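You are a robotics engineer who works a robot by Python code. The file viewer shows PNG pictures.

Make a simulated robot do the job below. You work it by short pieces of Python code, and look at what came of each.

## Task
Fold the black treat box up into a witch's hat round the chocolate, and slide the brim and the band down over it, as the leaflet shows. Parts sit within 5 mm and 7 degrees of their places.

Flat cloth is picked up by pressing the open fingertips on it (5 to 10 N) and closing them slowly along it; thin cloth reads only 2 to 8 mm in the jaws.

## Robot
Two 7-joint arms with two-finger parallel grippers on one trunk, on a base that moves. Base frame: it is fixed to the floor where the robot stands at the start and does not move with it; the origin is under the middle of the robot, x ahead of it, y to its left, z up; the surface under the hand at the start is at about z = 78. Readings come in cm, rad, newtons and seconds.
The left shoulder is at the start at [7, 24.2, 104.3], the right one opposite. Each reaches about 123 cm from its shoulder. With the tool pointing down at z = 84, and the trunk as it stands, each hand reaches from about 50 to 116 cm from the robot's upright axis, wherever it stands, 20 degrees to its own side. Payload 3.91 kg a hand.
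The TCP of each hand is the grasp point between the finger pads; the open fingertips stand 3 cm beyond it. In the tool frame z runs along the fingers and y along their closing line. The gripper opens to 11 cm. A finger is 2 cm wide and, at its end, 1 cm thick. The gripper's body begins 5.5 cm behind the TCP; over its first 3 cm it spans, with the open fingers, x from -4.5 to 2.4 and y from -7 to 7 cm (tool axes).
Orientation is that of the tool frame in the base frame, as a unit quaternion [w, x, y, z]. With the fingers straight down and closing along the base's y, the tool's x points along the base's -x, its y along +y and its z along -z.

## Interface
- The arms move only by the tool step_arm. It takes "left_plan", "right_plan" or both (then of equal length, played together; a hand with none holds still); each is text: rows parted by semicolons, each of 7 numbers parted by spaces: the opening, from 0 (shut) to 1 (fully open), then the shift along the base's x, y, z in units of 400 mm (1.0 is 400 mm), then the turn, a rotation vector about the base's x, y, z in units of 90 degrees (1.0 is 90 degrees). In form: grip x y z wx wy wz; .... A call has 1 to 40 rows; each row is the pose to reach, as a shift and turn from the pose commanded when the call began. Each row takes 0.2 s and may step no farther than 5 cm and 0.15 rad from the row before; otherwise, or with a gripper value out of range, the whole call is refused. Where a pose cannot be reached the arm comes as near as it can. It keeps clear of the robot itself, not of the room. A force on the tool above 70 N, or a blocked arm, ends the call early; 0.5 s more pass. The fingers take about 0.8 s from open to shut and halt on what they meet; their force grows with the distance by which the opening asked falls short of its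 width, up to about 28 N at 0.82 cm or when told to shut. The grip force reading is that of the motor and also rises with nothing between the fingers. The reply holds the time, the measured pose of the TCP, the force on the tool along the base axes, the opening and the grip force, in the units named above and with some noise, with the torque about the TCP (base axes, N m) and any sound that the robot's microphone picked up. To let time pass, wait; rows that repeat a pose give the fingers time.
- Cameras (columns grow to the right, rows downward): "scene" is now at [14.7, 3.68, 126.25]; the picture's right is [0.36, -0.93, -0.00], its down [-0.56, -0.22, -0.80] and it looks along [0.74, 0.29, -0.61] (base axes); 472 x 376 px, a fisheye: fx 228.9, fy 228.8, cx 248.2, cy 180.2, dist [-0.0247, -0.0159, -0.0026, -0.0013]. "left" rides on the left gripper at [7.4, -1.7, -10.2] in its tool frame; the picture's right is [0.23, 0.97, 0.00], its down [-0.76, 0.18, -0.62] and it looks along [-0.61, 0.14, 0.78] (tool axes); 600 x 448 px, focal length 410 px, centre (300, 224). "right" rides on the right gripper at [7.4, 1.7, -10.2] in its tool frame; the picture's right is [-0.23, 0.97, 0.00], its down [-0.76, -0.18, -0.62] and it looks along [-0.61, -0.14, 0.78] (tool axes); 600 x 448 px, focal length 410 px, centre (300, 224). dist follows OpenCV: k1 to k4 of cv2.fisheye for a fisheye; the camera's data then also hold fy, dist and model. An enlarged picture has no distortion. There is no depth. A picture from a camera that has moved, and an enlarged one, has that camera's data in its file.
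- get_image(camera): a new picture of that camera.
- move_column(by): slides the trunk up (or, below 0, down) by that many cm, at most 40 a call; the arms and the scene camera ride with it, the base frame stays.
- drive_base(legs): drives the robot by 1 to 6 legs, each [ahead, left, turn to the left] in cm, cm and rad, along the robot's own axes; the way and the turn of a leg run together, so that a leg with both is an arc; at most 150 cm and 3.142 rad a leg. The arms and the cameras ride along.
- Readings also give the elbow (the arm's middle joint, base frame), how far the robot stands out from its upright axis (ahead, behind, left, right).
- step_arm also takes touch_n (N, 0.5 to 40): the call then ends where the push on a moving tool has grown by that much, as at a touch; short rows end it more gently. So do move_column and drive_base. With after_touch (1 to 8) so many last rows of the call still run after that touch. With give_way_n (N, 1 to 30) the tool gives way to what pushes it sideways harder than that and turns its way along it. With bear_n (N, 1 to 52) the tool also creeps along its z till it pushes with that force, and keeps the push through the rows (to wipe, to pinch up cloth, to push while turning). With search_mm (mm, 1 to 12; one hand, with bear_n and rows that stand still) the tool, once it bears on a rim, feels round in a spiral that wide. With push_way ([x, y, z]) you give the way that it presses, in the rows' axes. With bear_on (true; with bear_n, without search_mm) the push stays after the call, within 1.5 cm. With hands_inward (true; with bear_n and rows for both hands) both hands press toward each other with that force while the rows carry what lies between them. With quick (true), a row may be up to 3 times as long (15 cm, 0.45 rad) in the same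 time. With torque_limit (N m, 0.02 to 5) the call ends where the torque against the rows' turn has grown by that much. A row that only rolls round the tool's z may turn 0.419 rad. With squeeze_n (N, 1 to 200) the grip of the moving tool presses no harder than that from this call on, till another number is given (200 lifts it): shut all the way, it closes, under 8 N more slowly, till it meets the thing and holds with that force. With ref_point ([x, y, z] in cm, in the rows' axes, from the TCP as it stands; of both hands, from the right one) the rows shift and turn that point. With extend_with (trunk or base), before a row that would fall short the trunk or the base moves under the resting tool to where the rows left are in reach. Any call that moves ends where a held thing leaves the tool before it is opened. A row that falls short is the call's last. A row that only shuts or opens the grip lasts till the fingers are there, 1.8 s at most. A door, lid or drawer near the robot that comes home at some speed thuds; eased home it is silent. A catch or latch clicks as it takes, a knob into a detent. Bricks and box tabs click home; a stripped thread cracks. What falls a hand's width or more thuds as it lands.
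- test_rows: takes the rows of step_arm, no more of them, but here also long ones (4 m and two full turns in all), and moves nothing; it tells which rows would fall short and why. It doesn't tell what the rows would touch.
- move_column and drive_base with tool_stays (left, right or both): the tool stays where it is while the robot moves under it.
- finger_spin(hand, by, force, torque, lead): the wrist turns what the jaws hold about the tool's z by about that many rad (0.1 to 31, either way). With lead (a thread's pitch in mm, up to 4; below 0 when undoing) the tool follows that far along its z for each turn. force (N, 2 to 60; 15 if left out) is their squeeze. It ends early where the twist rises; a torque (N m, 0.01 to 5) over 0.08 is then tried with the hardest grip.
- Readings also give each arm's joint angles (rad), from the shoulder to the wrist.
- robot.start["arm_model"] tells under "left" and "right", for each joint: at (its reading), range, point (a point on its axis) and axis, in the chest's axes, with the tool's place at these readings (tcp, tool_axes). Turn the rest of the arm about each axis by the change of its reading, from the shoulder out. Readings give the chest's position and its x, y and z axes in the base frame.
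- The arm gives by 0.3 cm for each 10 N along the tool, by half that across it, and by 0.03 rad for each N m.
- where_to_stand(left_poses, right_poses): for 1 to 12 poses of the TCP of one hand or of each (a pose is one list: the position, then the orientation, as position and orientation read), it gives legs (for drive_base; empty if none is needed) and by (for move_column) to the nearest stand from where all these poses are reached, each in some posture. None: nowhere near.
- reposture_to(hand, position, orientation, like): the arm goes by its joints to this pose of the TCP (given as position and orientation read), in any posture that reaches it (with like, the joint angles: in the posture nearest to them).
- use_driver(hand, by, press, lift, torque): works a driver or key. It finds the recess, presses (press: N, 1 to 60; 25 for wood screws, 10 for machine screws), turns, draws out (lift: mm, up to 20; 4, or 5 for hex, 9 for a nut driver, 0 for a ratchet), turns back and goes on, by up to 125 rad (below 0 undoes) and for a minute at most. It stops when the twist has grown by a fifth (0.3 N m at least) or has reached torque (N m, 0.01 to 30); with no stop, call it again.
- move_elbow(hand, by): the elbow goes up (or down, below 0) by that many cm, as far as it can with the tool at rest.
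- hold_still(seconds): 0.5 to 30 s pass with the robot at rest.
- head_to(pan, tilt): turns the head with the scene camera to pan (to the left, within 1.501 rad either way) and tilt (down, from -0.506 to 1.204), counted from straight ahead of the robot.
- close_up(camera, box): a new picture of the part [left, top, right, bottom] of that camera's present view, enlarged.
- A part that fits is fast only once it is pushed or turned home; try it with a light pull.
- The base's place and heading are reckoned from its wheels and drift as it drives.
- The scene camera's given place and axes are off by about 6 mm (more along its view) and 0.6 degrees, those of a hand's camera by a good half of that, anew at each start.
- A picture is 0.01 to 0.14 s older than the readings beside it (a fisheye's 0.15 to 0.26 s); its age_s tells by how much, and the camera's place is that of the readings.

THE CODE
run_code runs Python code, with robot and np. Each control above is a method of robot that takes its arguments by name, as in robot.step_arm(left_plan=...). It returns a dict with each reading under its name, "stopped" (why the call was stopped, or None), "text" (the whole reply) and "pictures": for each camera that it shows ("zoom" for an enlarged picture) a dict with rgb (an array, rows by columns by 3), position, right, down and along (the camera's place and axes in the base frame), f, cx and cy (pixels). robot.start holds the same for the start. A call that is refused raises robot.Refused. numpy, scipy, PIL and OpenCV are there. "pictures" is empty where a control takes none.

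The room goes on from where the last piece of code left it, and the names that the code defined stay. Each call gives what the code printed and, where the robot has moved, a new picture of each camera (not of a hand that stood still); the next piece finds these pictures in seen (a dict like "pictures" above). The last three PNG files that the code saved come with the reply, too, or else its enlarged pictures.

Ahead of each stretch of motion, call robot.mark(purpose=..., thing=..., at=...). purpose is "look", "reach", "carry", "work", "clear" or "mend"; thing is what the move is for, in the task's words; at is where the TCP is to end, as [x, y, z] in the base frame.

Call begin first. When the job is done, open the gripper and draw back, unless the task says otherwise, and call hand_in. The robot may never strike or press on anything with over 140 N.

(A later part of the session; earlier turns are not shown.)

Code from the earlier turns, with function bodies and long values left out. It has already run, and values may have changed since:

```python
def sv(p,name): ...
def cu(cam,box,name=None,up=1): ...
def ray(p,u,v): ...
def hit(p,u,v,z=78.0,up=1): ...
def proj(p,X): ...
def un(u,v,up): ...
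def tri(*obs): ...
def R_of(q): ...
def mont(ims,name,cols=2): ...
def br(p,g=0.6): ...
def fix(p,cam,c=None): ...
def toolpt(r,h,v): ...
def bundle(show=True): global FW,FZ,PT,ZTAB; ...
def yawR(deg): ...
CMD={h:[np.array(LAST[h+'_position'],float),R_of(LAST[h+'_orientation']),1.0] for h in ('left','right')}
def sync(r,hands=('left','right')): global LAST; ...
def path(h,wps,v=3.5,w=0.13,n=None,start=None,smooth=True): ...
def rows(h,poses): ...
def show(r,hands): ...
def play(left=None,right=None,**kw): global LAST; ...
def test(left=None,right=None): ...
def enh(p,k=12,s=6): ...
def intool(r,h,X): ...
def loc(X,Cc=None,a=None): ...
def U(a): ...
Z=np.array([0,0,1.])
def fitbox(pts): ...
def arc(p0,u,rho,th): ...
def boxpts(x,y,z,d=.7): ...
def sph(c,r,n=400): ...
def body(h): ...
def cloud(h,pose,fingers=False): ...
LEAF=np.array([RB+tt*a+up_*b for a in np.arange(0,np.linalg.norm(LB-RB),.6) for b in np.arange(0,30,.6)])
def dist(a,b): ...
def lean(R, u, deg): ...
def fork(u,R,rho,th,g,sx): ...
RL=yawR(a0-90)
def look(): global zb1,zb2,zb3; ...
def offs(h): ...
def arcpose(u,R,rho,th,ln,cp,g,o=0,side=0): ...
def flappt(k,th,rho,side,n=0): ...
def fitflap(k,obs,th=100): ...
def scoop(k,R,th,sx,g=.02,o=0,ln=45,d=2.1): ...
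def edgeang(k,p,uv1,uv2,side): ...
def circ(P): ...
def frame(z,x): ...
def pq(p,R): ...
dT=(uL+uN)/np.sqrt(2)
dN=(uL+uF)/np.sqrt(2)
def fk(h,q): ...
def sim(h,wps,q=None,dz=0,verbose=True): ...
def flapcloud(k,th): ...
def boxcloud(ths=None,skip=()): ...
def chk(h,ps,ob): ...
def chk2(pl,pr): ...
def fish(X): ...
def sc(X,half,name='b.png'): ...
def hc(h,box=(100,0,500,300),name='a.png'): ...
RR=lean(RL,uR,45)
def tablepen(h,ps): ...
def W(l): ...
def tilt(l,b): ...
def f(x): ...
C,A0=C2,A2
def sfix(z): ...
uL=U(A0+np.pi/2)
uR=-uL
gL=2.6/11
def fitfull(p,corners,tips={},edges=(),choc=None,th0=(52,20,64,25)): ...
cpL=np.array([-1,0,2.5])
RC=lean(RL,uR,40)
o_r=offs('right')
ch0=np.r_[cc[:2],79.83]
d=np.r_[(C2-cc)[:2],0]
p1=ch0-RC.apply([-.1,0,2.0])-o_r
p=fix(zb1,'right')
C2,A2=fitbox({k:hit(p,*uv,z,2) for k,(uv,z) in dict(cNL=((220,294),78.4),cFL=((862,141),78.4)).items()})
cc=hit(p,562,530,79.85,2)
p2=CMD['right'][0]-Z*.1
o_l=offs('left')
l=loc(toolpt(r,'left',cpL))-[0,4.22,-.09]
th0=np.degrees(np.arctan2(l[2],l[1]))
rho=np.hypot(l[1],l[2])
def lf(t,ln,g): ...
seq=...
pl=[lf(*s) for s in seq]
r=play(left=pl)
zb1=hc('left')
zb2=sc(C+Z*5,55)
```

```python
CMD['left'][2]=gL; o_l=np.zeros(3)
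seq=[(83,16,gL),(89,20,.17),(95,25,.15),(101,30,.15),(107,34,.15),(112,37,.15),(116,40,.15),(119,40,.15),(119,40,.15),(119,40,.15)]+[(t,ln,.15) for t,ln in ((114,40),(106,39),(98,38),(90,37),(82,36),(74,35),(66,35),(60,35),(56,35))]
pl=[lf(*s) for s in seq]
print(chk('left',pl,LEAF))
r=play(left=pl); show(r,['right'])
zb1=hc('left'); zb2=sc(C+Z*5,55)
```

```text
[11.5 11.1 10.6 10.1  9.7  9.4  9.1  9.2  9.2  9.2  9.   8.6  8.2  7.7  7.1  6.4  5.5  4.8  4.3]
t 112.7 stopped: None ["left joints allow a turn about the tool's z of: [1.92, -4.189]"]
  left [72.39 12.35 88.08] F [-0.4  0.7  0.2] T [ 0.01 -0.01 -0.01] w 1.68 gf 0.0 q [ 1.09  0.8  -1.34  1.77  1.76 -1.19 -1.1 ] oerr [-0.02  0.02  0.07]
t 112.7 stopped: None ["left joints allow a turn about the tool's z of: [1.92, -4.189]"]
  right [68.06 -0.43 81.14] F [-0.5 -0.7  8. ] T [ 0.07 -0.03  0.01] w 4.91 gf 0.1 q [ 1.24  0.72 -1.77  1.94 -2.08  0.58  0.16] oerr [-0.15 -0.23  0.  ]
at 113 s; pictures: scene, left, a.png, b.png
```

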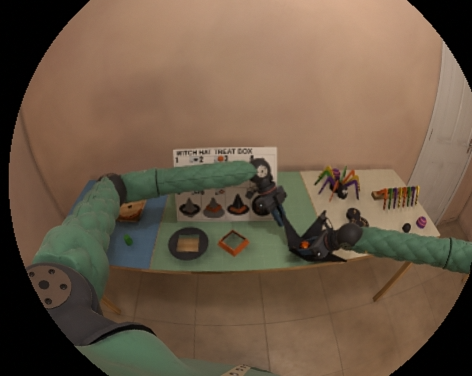

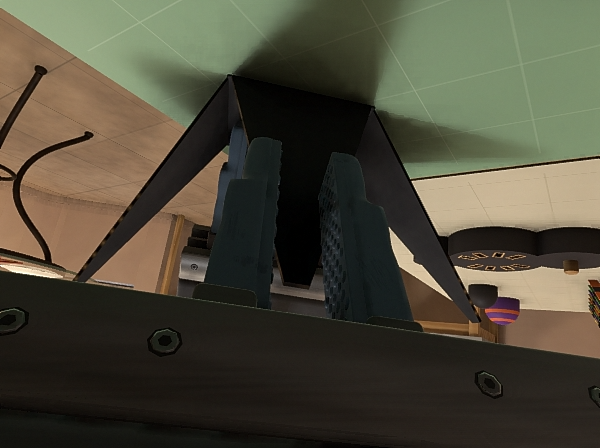

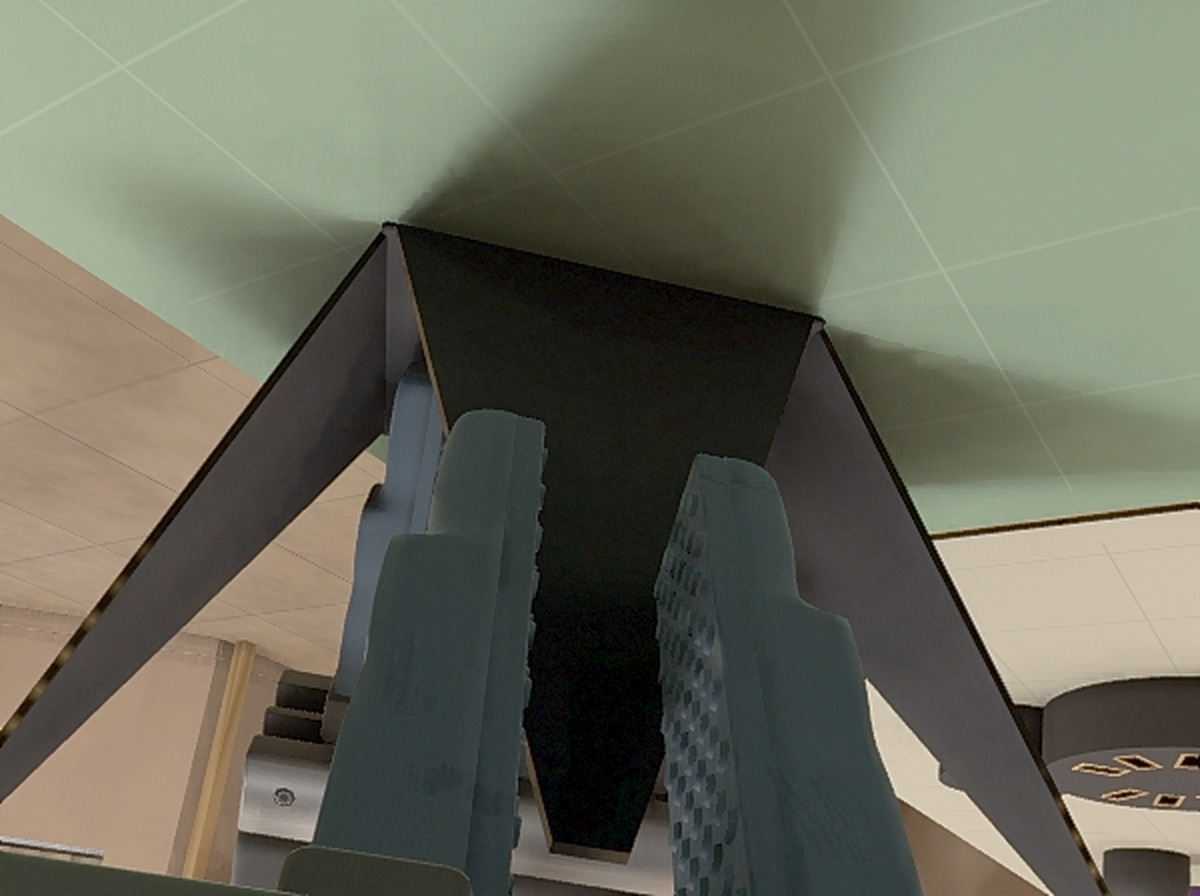

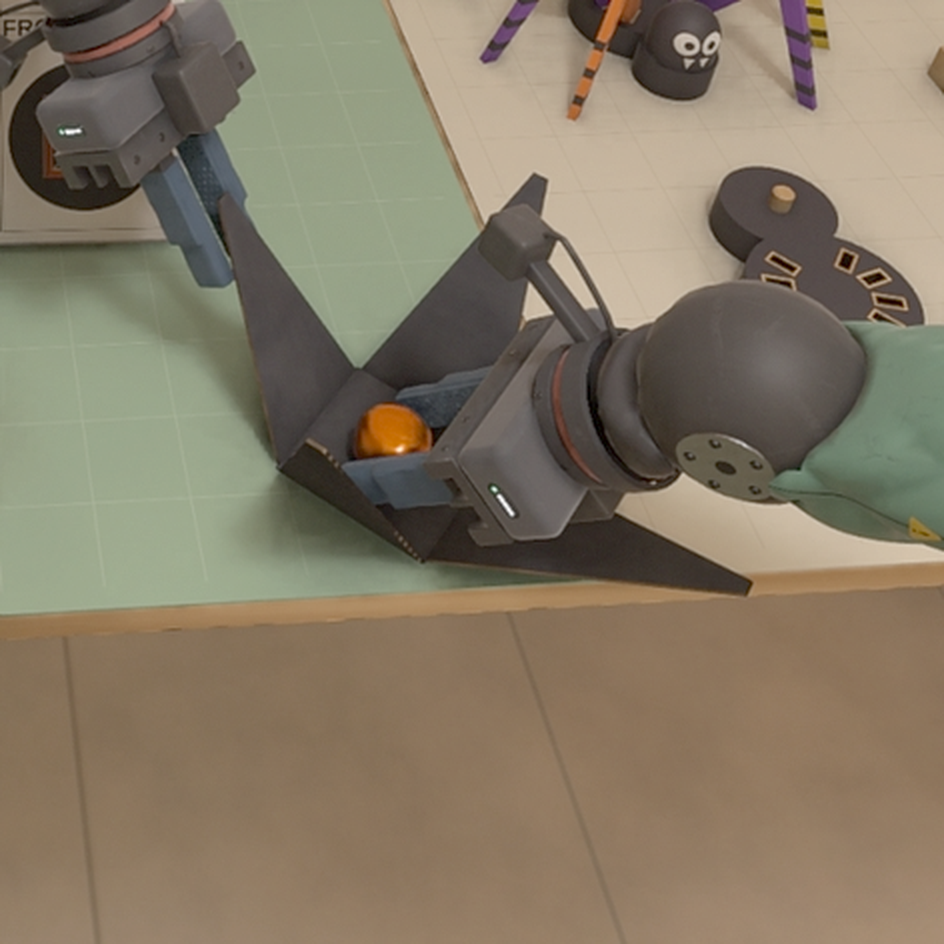

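```python
x=fitfull(sfix(zb2),dict(cFL=(358,368),cNR=(422,562),cNL=(278,468)),{0:(540,177),2:(316,442),3:(751,588),1:(225,198)},[],(394,443))
p=fix(zb1,'left'); print([loc(hit(p,*uv,78.1,2)) for uv in [(383,224),(826,320)]])
TH=[x[6],x[7],x[8],x[9]]
s0=scoop(3,RR,22,1)
p0=CMD['right'][0]
pre=path('right',[(p0+uR*1+Z*1.5,RC,.45),(p0+uR*5+Z*4.5,RC,.45),(s0[0]+uR*2.8+Z*5.8,RR,.02),(s0[0]+uR*3.2+Z*1.5,RR,.02),(s0[0]-Z*.3,RR,.02)],v=1.9)
print(chk('right',pre,boxcloud()))
def lb(t,rho_=9.6,ln=35): return arcpose(uL,RL,rho_,t,ln,np.array([-1,0,3]),.15,o_l,0)
seq=[(26,2.1,62),(31,2.3,69),(36,2.5,76),(41,2.8,83),(46,3.1,89),(51,3.4,95),(56,3.7,99),(61,3.9,101),(66,4.1,102)]
pr=[scoop(3,RR,t,1,d=d) for t,d,_ in seq]; pl=[lb(t,9.6-.06*i) for i,(_,_,t) in enumerate(seq)]
robot.mark(purpose='reach',thing='right flap of the treat box',at=list(s0[0]))
r=play(right=pre,squeeze_n=200)
robot.mark(purpose='work',thing='right and left flaps of the treat box',at=list(scoop(3,RR,120,1,d=4.8)[0]))
r=play(left=pl,right=pr)
zb1=hc('left'); zb2=sc(C+Z*5,55); zb3=hc('right',name='c.png')
```

```text
pos [-0.12 -0.    0.02] rot [-0.31  0.01  0.65] flaps [50.88 58.94 63.87 25.49] choc [-0.08 -0.05] res 1.9467641611967177
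[array([-4.33,  3.94, -0.11]), array([ 4.19,  4.16, -0.11])]
[0.6 1.6 2.6 3.4 3.1 2.7 2.3 1.9 1.6 1.3 2.3 2.8 2.2 1.7 1.6 1.1]
t 116.4 stopped: None ["right joints allow a turn about the tool's z of: [3.316, -4.014]"]
  right [ 62.39 -16.53  82.74] F [ 0.3 -0.8 -0.2] T [-0.03 -0.01  0.  ] w 0.24 gf 0.1 q [ 1.26  1.05 -1.84  2.1  -1.89  0.42 -0.16] oerr [-0.25  0.08 -0.29]
t 119.3 stopped: None ["left joints allow a turn about the tool's z of: [1.92, -4.014]", "right joints allow a turn about the tool's z of: [3.142, -4.189]"]
  left [70.11  5.53 88.87] F [-0.1 -0.2  0.6] T [ 0.01 -0.01  0.02] w 1.68 gf 0.0 q [ 1.1   0.73 -1.36  1.82  1.7  -1.16 -0.97] oerr [-0.02  0.02  0.07]
  right [64.91 -9.62 88.04] F [-0.4  0.1  0.1] T [-0.02 -0.02 -0.05] w 0.24 gf 0.0 q [ 1.3   0.95 -1.77  2.11 -1.95  0.52  0.02] oerr [-0.25  0.08 -0.29]
at 119 s; pictures: scene, right, left, a.png, b.png, c.png
```

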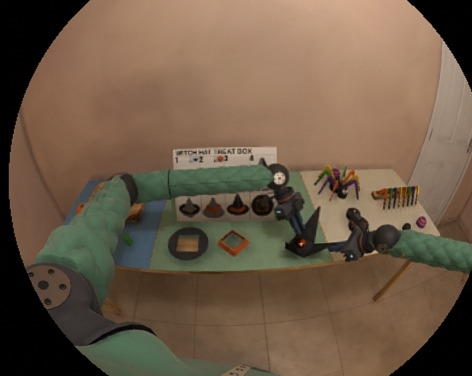

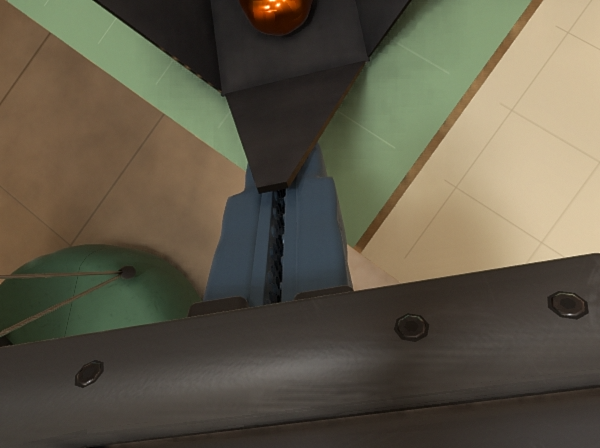

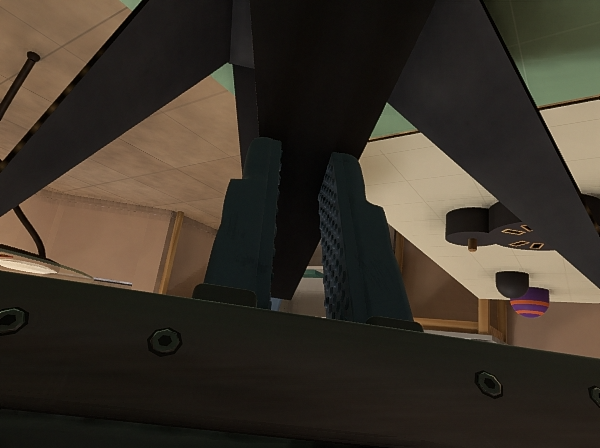

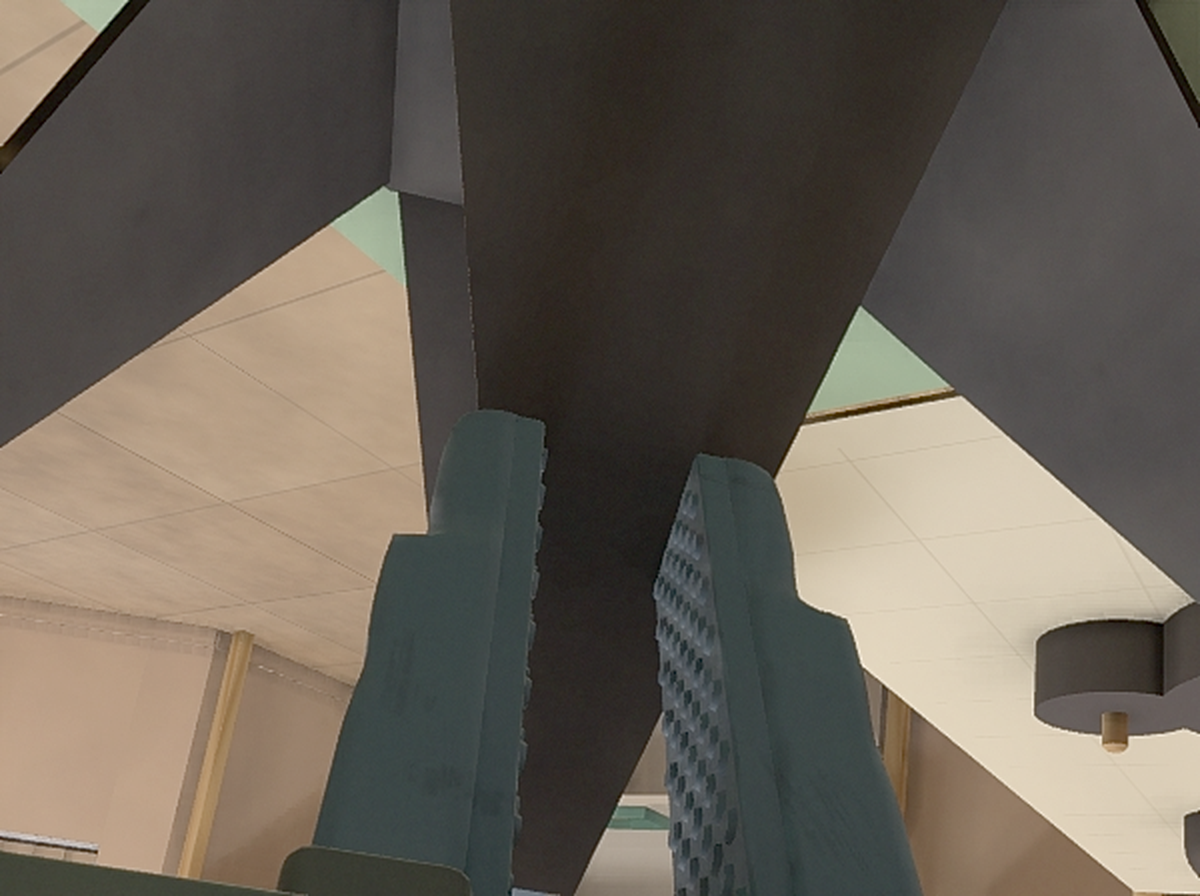

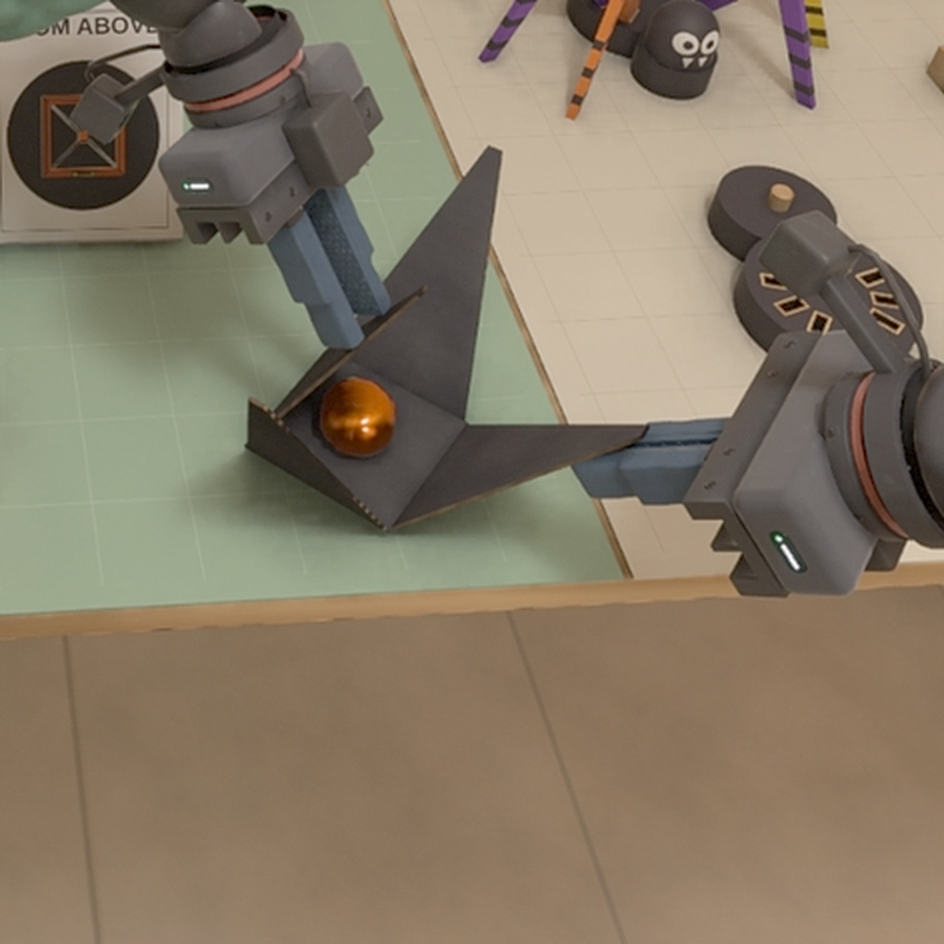

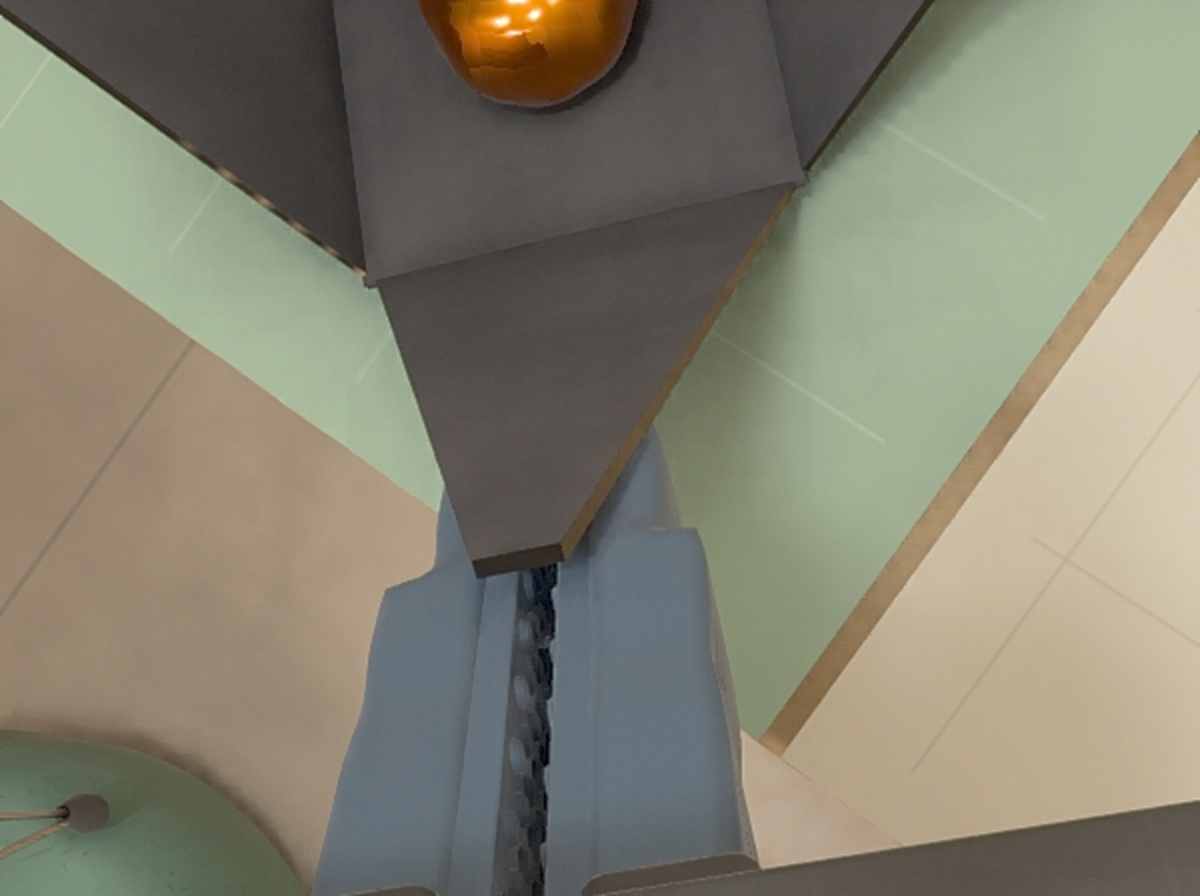

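```python
x=fitfull(sfix(zb2),dict(cFR=(468,423),cNR=(386,531),cNL=(245,447)),{0:(494,149),2:(260,405),3:(647,430),1:(424,290)},[],(358,417),th0=(51,115,64,50))
p=sfix(zb2)
for n,a,b in (('cNR',(364,287),(386,531)),('cFR',(806,183),(468,423)),('tipR',(519,558),(647,430))):
    X,e=tri((fix(zb3,'right'),*un(*a,2)),(p,*un(*b,2))); print(n,loc(X),e)
print(loc(toolpt(r,'left',[-1,0,3])),loc(toolpt(r,'right',[1,0,3])))
```

```text
pos [-0.09  1.95  0.34] rot [-3.93  0.66  0.72] flaps [ 50.8  118.17  62.6   49.08] choc [-0.15 -0.06] res 1.621881348562681
cNR [-4.14 -2.12  0.38] [0.01, 0.01]
cFR [ 4.3  -2.2   0.54] [0.03, 0.03]
tipR [  0.21 -10.58  11.78] [0.1, 0.1]
[-0.09  2.29  8.78] [ 0.21 -8.36  8.41]
at 119 s; pictures: none, as the robot has not moved
```

```python
p0=CMD['right'][0]
r=play(right=[(p0+uL*1.5*k/4+Z*.3*k/4,RR,.02) for k in range(1,5)])
zb2=sc(C+Z*5,55); zb3=hc('right',name='c.png')
```

```text
t 120.4 stopped: None ["right joints allow a turn about the tool's z of: [3.142, -4.189]"]
  right [65.42 -8.19 88.46] F [-0.4 -0.4 -1.2] T [-0.02  0.03 -0.01] w 0.24 gf 0.1 q [ 1.3   0.92 -1.75  2.1  -1.97  0.54  0.05] oerr [-0.25  0.08 -0.29]
at 120 s; pictures: scene, right, b.png, c.png
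```

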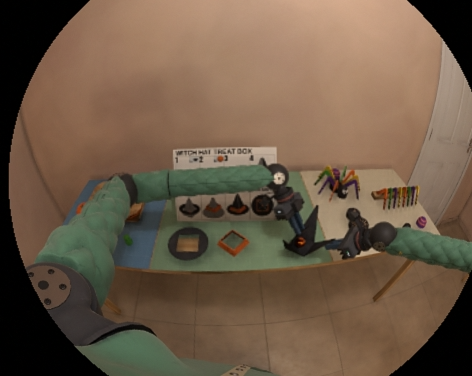

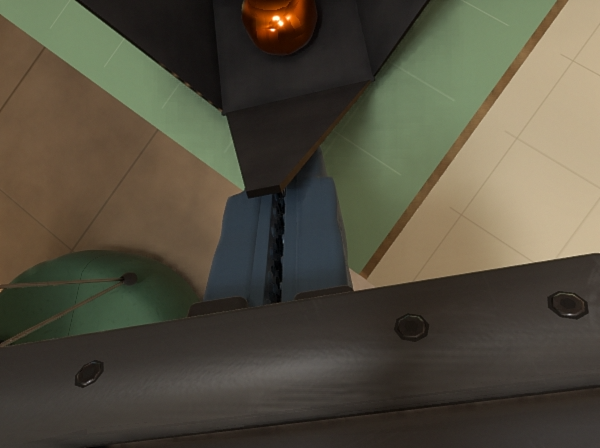

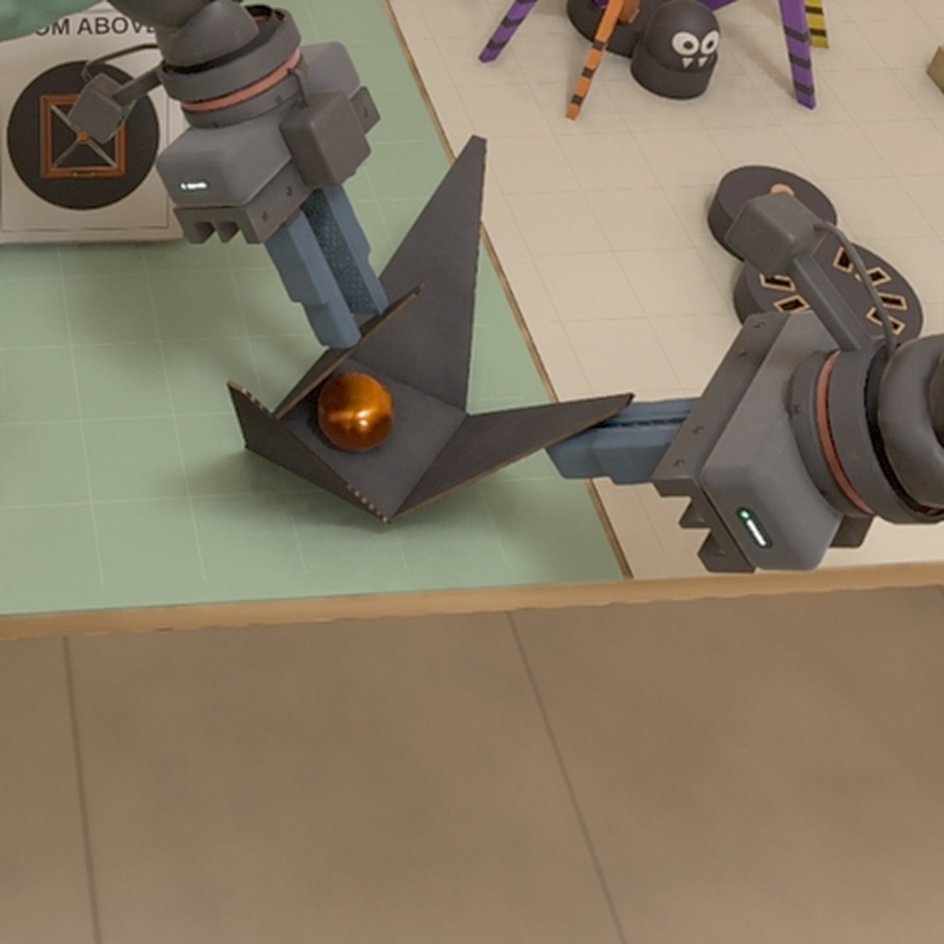

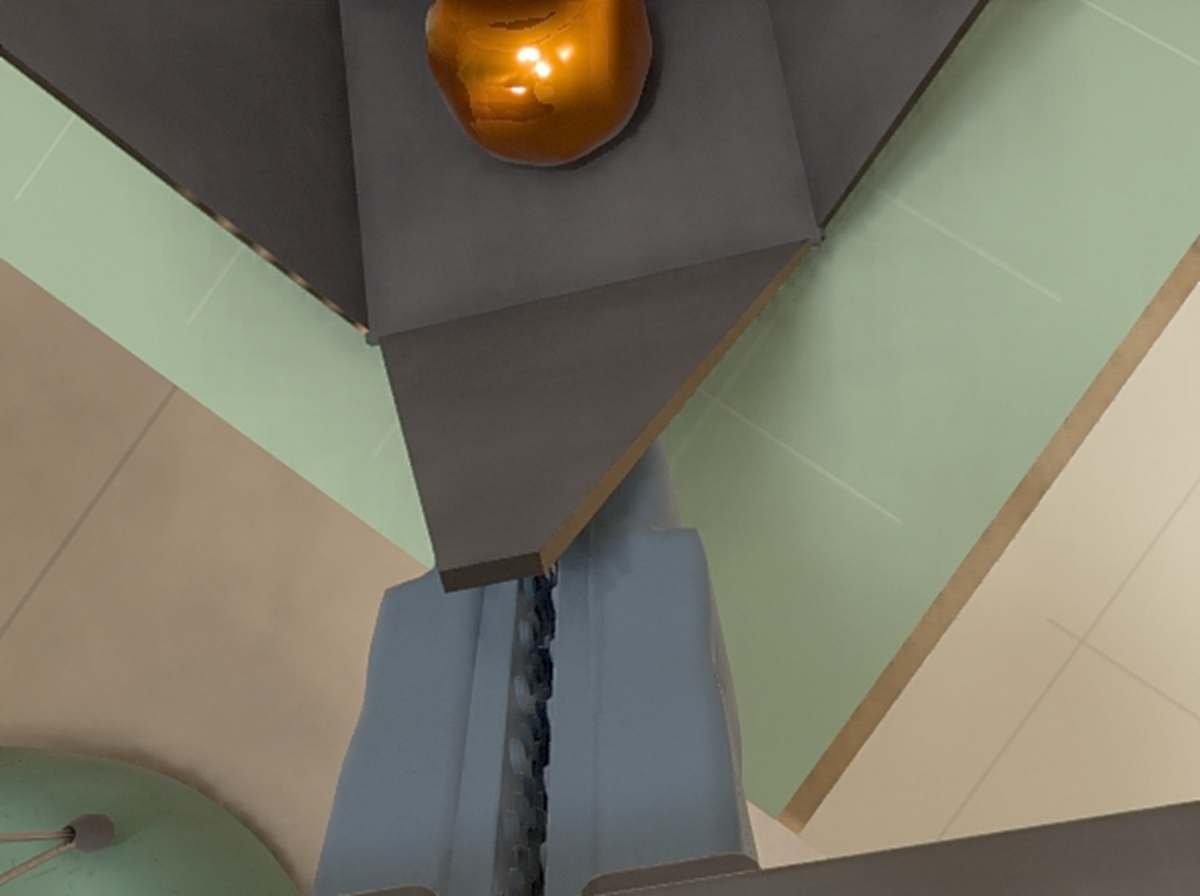

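```python
x=fitfull(sfix(zb2),dict(cFR=(469,414),cNR=(387,522),cNL=(245,447)),{0:(480,138),2:(239,388),3:(631,398),1:(420,288)},[],(355,411),th0=(51,122,64,50))
p=sfix(zb2)
for n,a,b in (('cNR',(367,343),(387,522)),('cFR',(825,240),(469,414)),('tipR',(490,562),(631,398))):
    X,e=tri((fix(zb3,'right'),*un(*a,2)),(p,*un(*b,2))); print(n,loc(X),e)
print(loc(toolpt(r,'left',[-1,0,3])),loc(toolpt(r,'right',[1,0,3])))
```

```text
pos [-0.1   2.    0.69] rot [-8.96  0.43  0.65] flaps [ 49.62 122.33  62.9   49.  ] choc [-0.16 -0.02] res 1.4406449028920179
cNR [-4.18 -2.03  1.18] [0.02, 0.02]
cFR [ 4.3  -2.08  1.25] [0.06, 0.06]
tipR [ 0.1  -9.43 13.25] [0.18, 0.18]
[-0.11  2.29  8.78] [ 0.2  -6.84  8.83]
at 120 s; pictures: none, as the robot has not moved
```

```python
C=W([-.1,2.0,0]); A0+=np.radians(.6); uF=U(A0);uL=U(A0+np.pi/2);uN=-uF;uR=-uL
seq=[(58,113),(55,109),(51,103),(47,96),(43,88),(38,80),(33,72),(28,65),(25,59),(23,54)]
pr=[scoop(3,RR,t,1,d=d) for (t,_),d in zip(seq,np.linspace(3.6,2.3,10))]; pl=[lb(t,9.6) for _,t in seq]
print(loc(CMD['right'][0]),loc(pr[0][0]),loc(CMD['left'][0]),loc(pl[0][0]))
robot.mark(purpose='mend',thing='tilted base of the treat box',at=list(pr[-1][0]))
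r=play(left=pl,right=pr)
zb1=hc('left',(0,0,600,448)); zb2=sc(C+Z*5,55)
```

```text
[ -0.01 -11.65  10.64] [ -0.02 -12.62  10.1 ] [ 0.13  2.86 10.71] [ 0.01  3.01 10.63]
t 122.8 stopped: None ["left joints allow a turn about the tool's z of: [1.745, -4.189]", "right joints allow a turn about the tool's z of: [3.316, -4.014]"]
  left [72.99 14.56 87.96] F [ 1.2  0.7 -0.3] T [ 0.02  0.03 -0.05] w 1.68 gf 0.1 q [ 1.08  0.83 -1.33  1.75  1.77 -1.2  -1.14] oerr [ 0.28 -0.1   0.01]
  right [ 63.09 -14.37  83.13] F [ 0.   0.1 -0.2] T [ 0.    0.   -0.01] w 0.24 gf 0.1 q [ 1.26  1.02 -1.83  2.09 -1.93  0.44 -0.09] oerr [-0.25  0.08 -0.29]
at 123 s; pictures: scene, right, left, a.png, b.png
```

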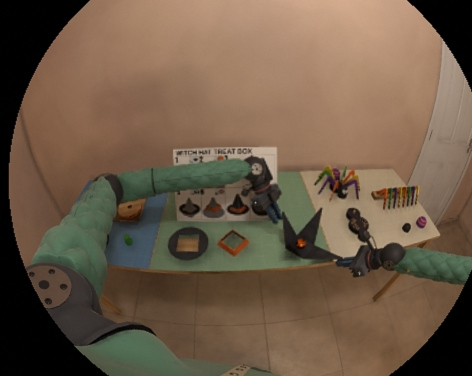

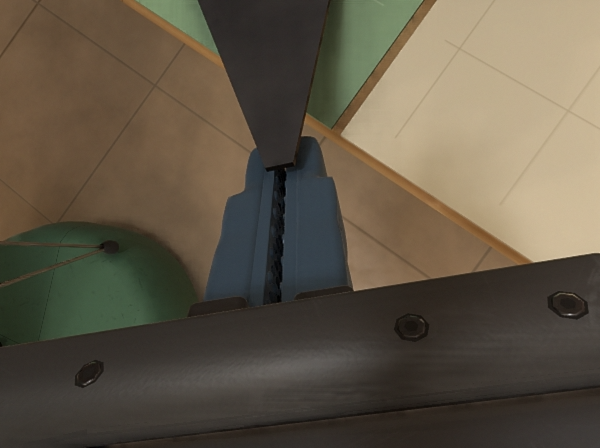

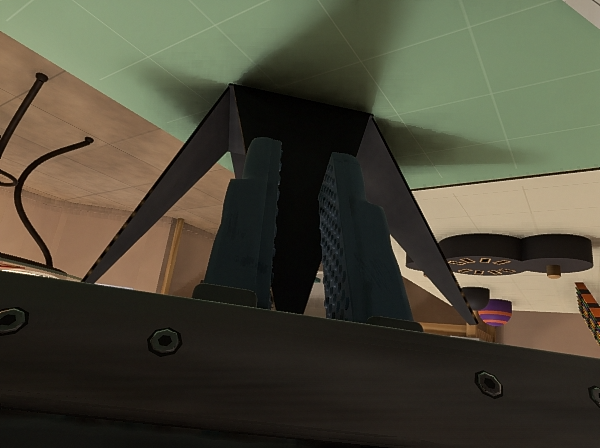

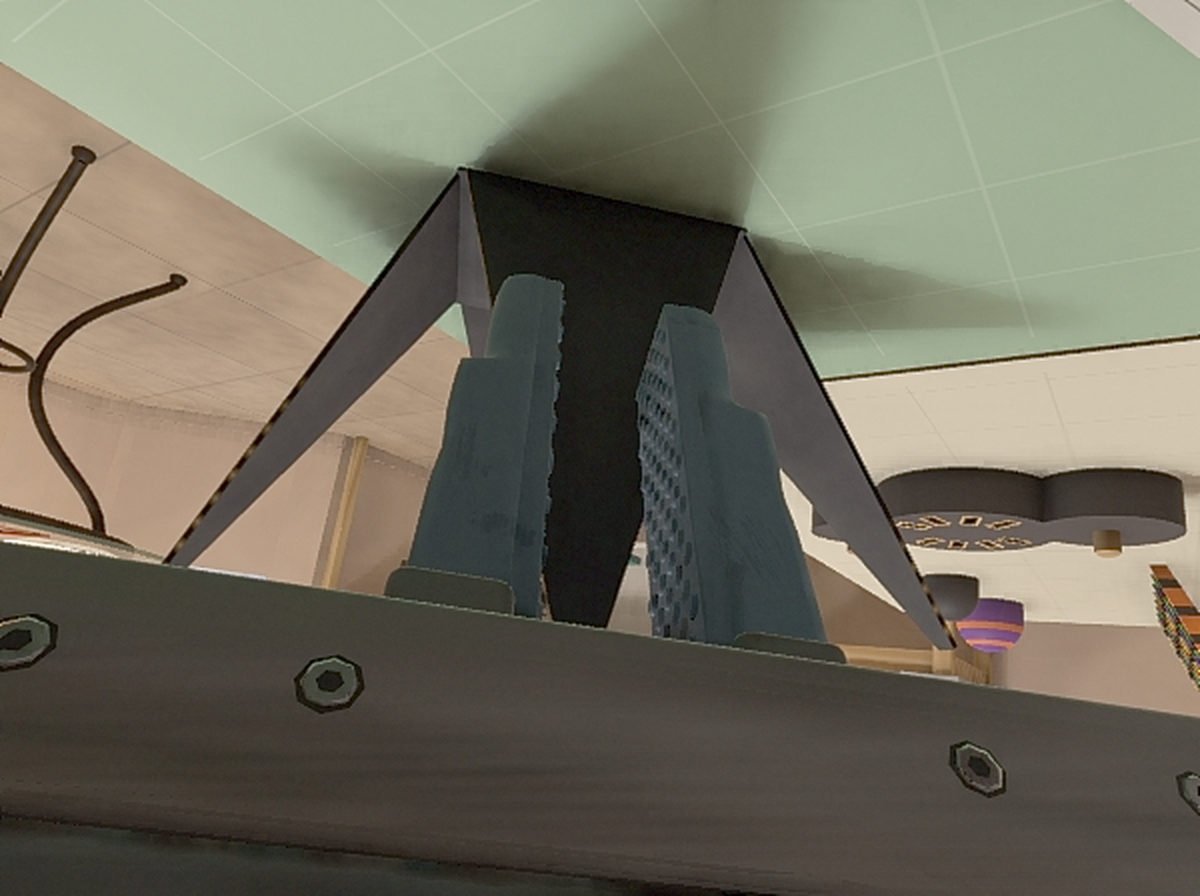

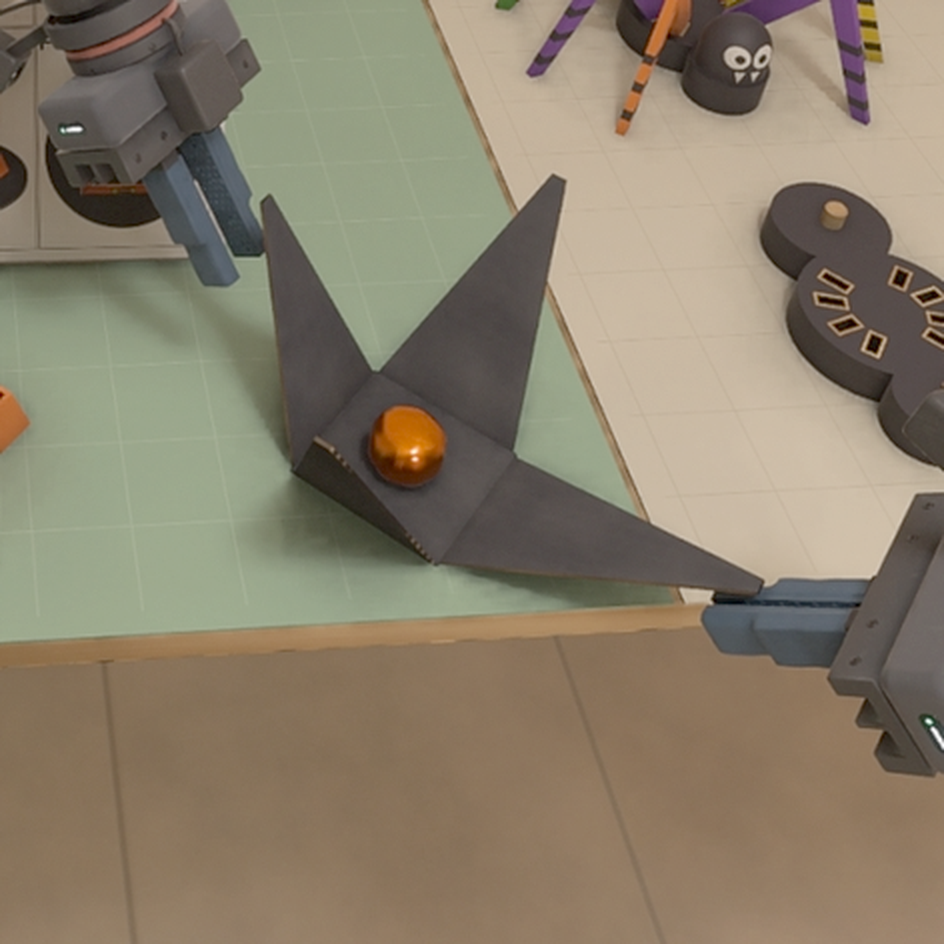

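```python
x=fitfull(sfix(zb2),dict(cFL=(376,370),cFR=(517,456),cNR=(435,564),cNL=(291,470)),{0:(560,178),2:(325,443),3:(762,586),1:(266,198)},[],(408,446),th0=(51,62,64,26))
def upd(x):
    global C,A0,uF,uL,uN,uR,TH,dT,dN
    C=W([x[0],x[1],0]); A0+=np.radians(x[5]); uF=U(A0);uL=U(A0+np.pi/2);uN=-uF;uR=-uL; TH=list(x[6:10]); dT=(uL+uN)/np.sqrt(2); dN=(uL+uF)/np.sqrt(2); print(C,np.degrees(A0))
upd(x)
p=fix(zb1,'left'); print([loc(hit(p,*uv,78.1,2)) for uv in [(458,167),(747,230)]],fitflap(2,[(p,un(167,561,2),-1),(p,un(185,565,2),1)],63),fitflap(0,[(p,un(948,647,2),0)],50))
def ngrip(th,back=0,g=.25,rho_=12.2,sw=35):
    ax=uN*np.cos(np.radians(th))+Z*np.sin(np.radians(th)); zt=-(ax*np.cos(np.radians(sw))+uL*np.sin(np.radians(sw))); Rg=frame(zt,uL)
    return (flappt(2,th,rho_,0)-Rg.apply([0,0,1.3+back]),Rg,g)
g0=ngrip(TH[2]); gpre=ngrip(TH[2],4.5)
p0=CMD['left'][0]
pl=path('left',[(p0+uN*5+uL*.5+Z*1.5,None,.2),gpre,g0],v=2.0,w=.1)
print(chk('left',pl,boxcloud()),chk('left',pl,LEAF))
fold=[scoop(3,RR,t,1) for t in (25,30,37,45,54,63,72,81,90,98,105,111,116,120,123,123)]
print(chk2([g0],fold),chk('right',fold,boxcloud(skip=(3,))))
test(left=pl)
```

```text
pos [ 0.01 -0.28  0.04] rot [ 0.28  0.28 -0.24] flaps [51.31 65.45 63.19 26.79] choc [-0.17 -0.04] res 1.0893090527099218
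[69.06  2.6  78.21] -19.70081015274912
[array([-4.18,  4.22, -0.11]), array([ 4.32,  4.22, -0.11])] (np.float64(63.6), array([-0.01,  0.01])) (np.float64(49.0), array([-0.03, -0.03]))
[2.1 2.  2.2 2.7 3.4 4.3 3.7 2.6 1.6 1.3 1.4 1.4] [ 4.3  5.6  7.1  8.9 10.9 12.8 14.6 16.5 18.1 18.9 18.8 18.3]
[16.5 15.6 14.3 12.8 11.4 10.   8.7  7.5  6.6  6.2  5.7  5.4  5.1  4.9  4.3  4.3] [12.6 12.5 12.3 11.9 11.3 10.6  9.9  9.1  8.3  7.6  6.8  6.2  5.7  5.3  5.   5. ]
every row is in reach
at 123 s; pictures: scene
```

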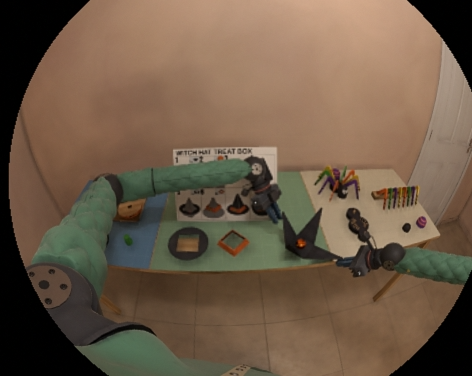

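```python
robot.mark(purpose='reach',thing='near flap, to steady the treat box',at=list(g0[0]))
r=play(left=pl+[pl[-1]])
zb1=hc('left'); zb2=sc(C+Z*5,55); print(offs('left'))
```

```text
t 125.6 stopped: None ["left joints allow a turn about the tool's z of: [3.665, -4.538]"]
  left [59.53  6.81 90.01] F [ 0.4 -0.2  0.9] T [0.   0.01 0.03] w 2.77 gf 0.0 q [ 0.94  0.93 -1.33  2.2   1.21 -0.81 -0.87] oerr [-0.01  0.07  0.11]
[-0.19  0.08  0.04]
at 126 s; pictures: scene, left, a.png, b.png
```

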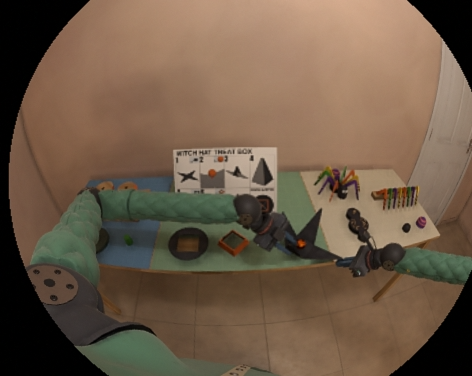

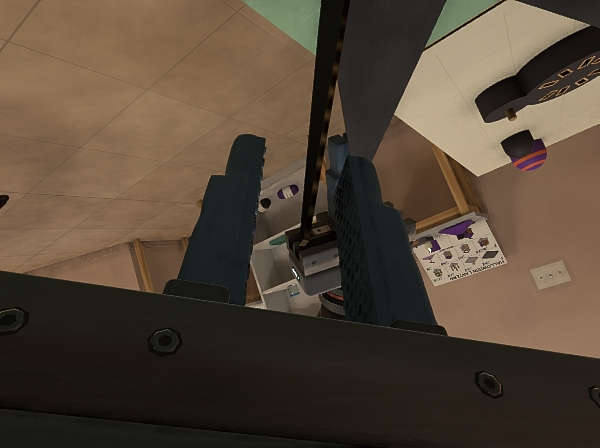

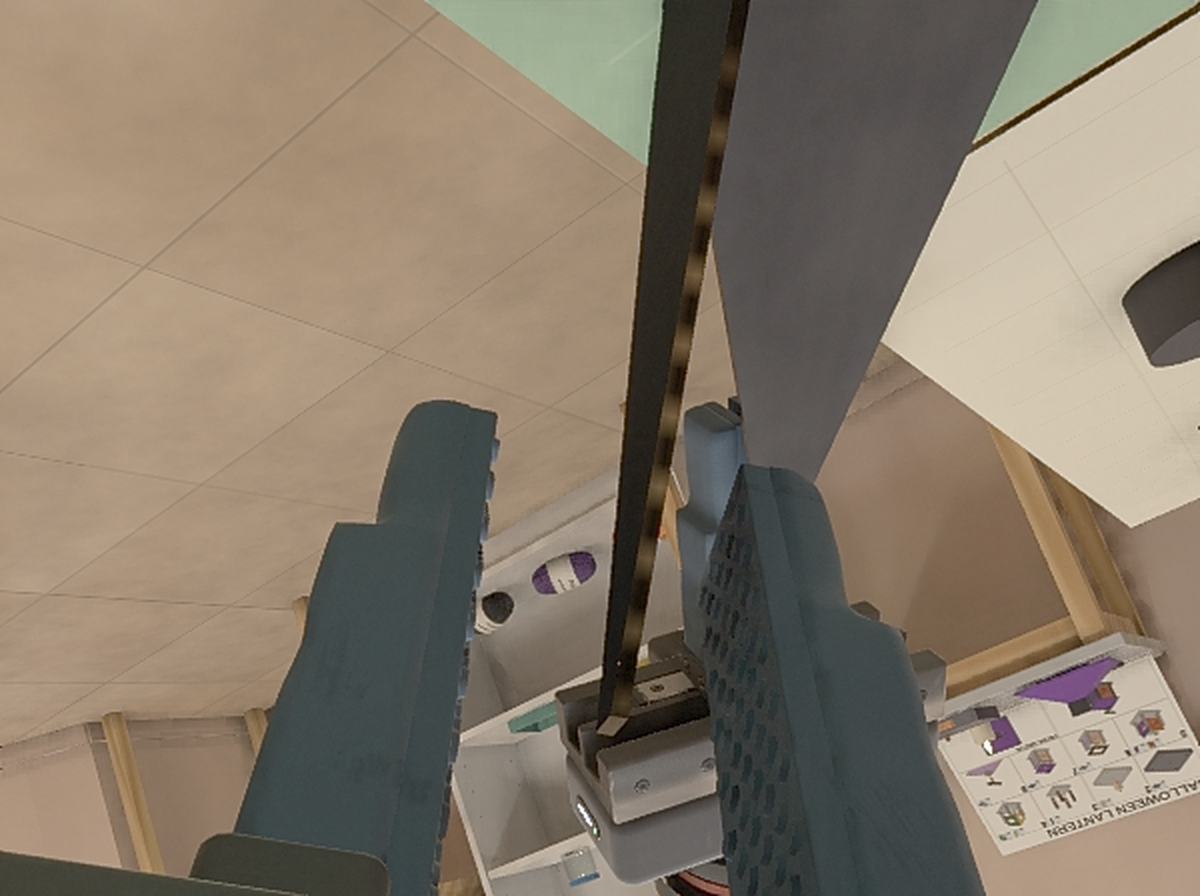

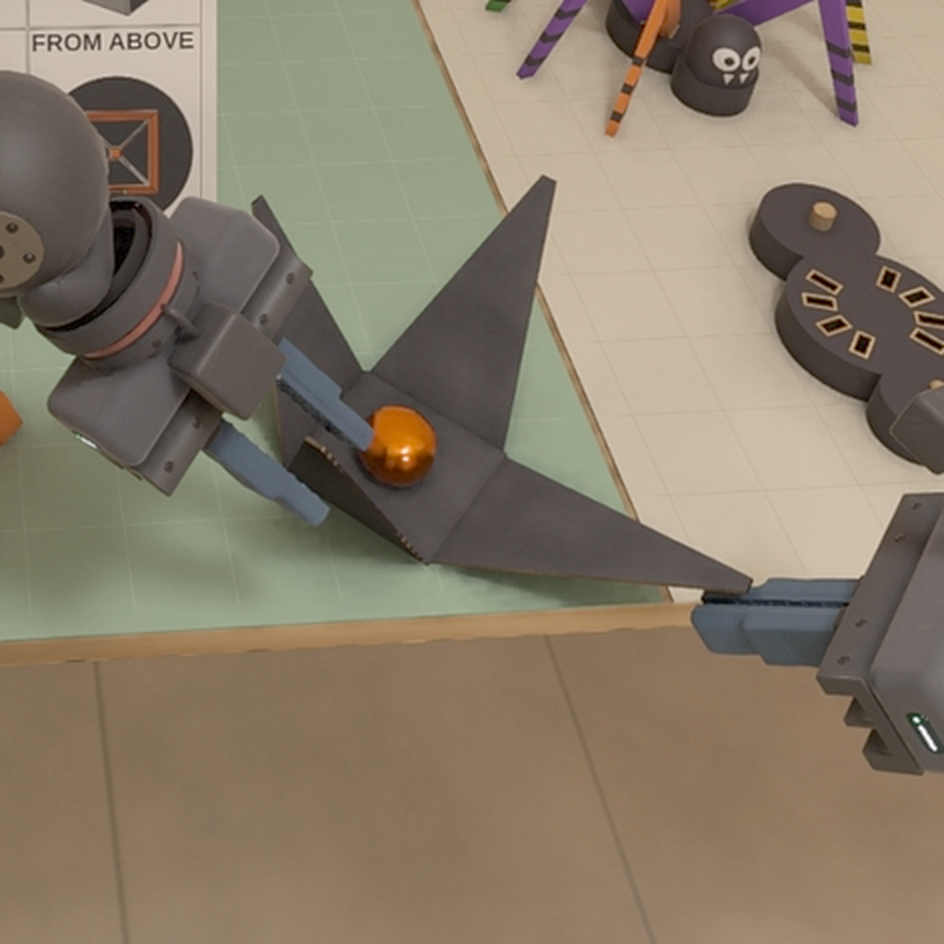

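```python
p=fix(zb1,'left'); pts=[]
for uv,side,n in [((739,0),-1,0),((660,480),-1,0),((621,715),-1,0),((663,0),1,.075),((619,480),1,.075),((600,722),1,.075)]:
    o,d=ray(p,*un(*uv,2)); a=flappt(2,TH[2],0,side); b=flappt(2,TH[2],14,side)
    s=np.linalg.lstsq(np.c_[d,a-b],a-o,rcond=None)[0]; X=intool(r,'left',o+d*s[0])+[0,n,0]; pts.append(X); print(s[1]*14,X)
pts=np.array(pts); co=np.linalg.lstsq(np.c_[np.ones(6),pts[:,0],pts[:,2]-1.3],pts[:,1],rcond=None)[0]; print(co[0],np.degrees(co[1:]))
for uv in [(497,412),(744,464)]:
    o,d=ray(p,*un(*uv,2)); o=intool(r,'left',o); d=R_of(r['left_orientation']).inv().apply(d); print(o+d*(2.9-o[2])/d[2])
```

```text
6.36855604737953 [5.34 0.14 4.85]
11.4599633145361 [1.35 0.17 1.42]
13.879396790941922 [-0.54  0.18 -0.21]
0.055234064760928826 [ 3.76  0.18 13.65]
10.375466216537124 [0.01 0.16 3.68]
13.750831670043906 [-1.21  0.18  0.41]
0.17073858107450893 [-0.42  0.15]
[ 0.99 -1.6   2.9 ]
[0.98 1.35 2.9 ]
at 126 s; pictures: none, as the robot has not moved
```

```python
p0,Rg,_=CMD['left']; p0=p0+Rg.apply([0,.24,0])
o_r=offs('right')
fold=[scoop(3,RR,t,1,o=o_r) for t in (25,30,37,45,54,63,72)]
r=play(left=[(p0,Rg,g) for g in (.19,.14,.1,.07,.04,.002,.002)])
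robot.mark(purpose='work',thing='right flap of the treat box',at=list(scoop(3,RR,123,1)[0]))
r=play(right=fold); show(r,['left'])
zb2=sc(C+Z*5,55); zb3=hc('right',name='c.png')
```

```text
t 127.4 stopped: None ["left joints allow a turn about the tool's z of: [3.665, -4.538]"]
  left [59.9   6.71 90.15] F [-0.3  1.1 -0.4] T [-0.01 -0.09 -0.02] w 0.12 gf 28.2 q [ 0.95  0.93 -1.33  2.2   1.22 -0.82 -0.88] oerr [-0.01  0.07  0.11]
t 129.3 stopped: None ["right joints allow a turn about the tool's z of: [3.142, -4.189]"]
  right [65.5  -7.48 90.62] F [-0.6 -0.6 -0.1] T [0. 0. 0.] w 0.24 gf 0.1 q [ 1.33  0.92 -1.75  2.12 -1.94  0.56  0.06] oerr [-0.44  0.08 -0.21]
t 129.3 stopped: None ["right joints allow a turn about the tool's z of: [3.142, -4.189]"]
  left [59.87  6.72 90.22] F [1.4 0.9 1.3] T [-0.01 -0.06  0.02] w 0.12 gf 28.1 q [ 0.95  0.93 -1.33  2.2   1.22 -0.82 -0.87] oerr [-0.06  0.16  0.07]
at 129 s; pictures: scene, right, left, b.png, c.png
```

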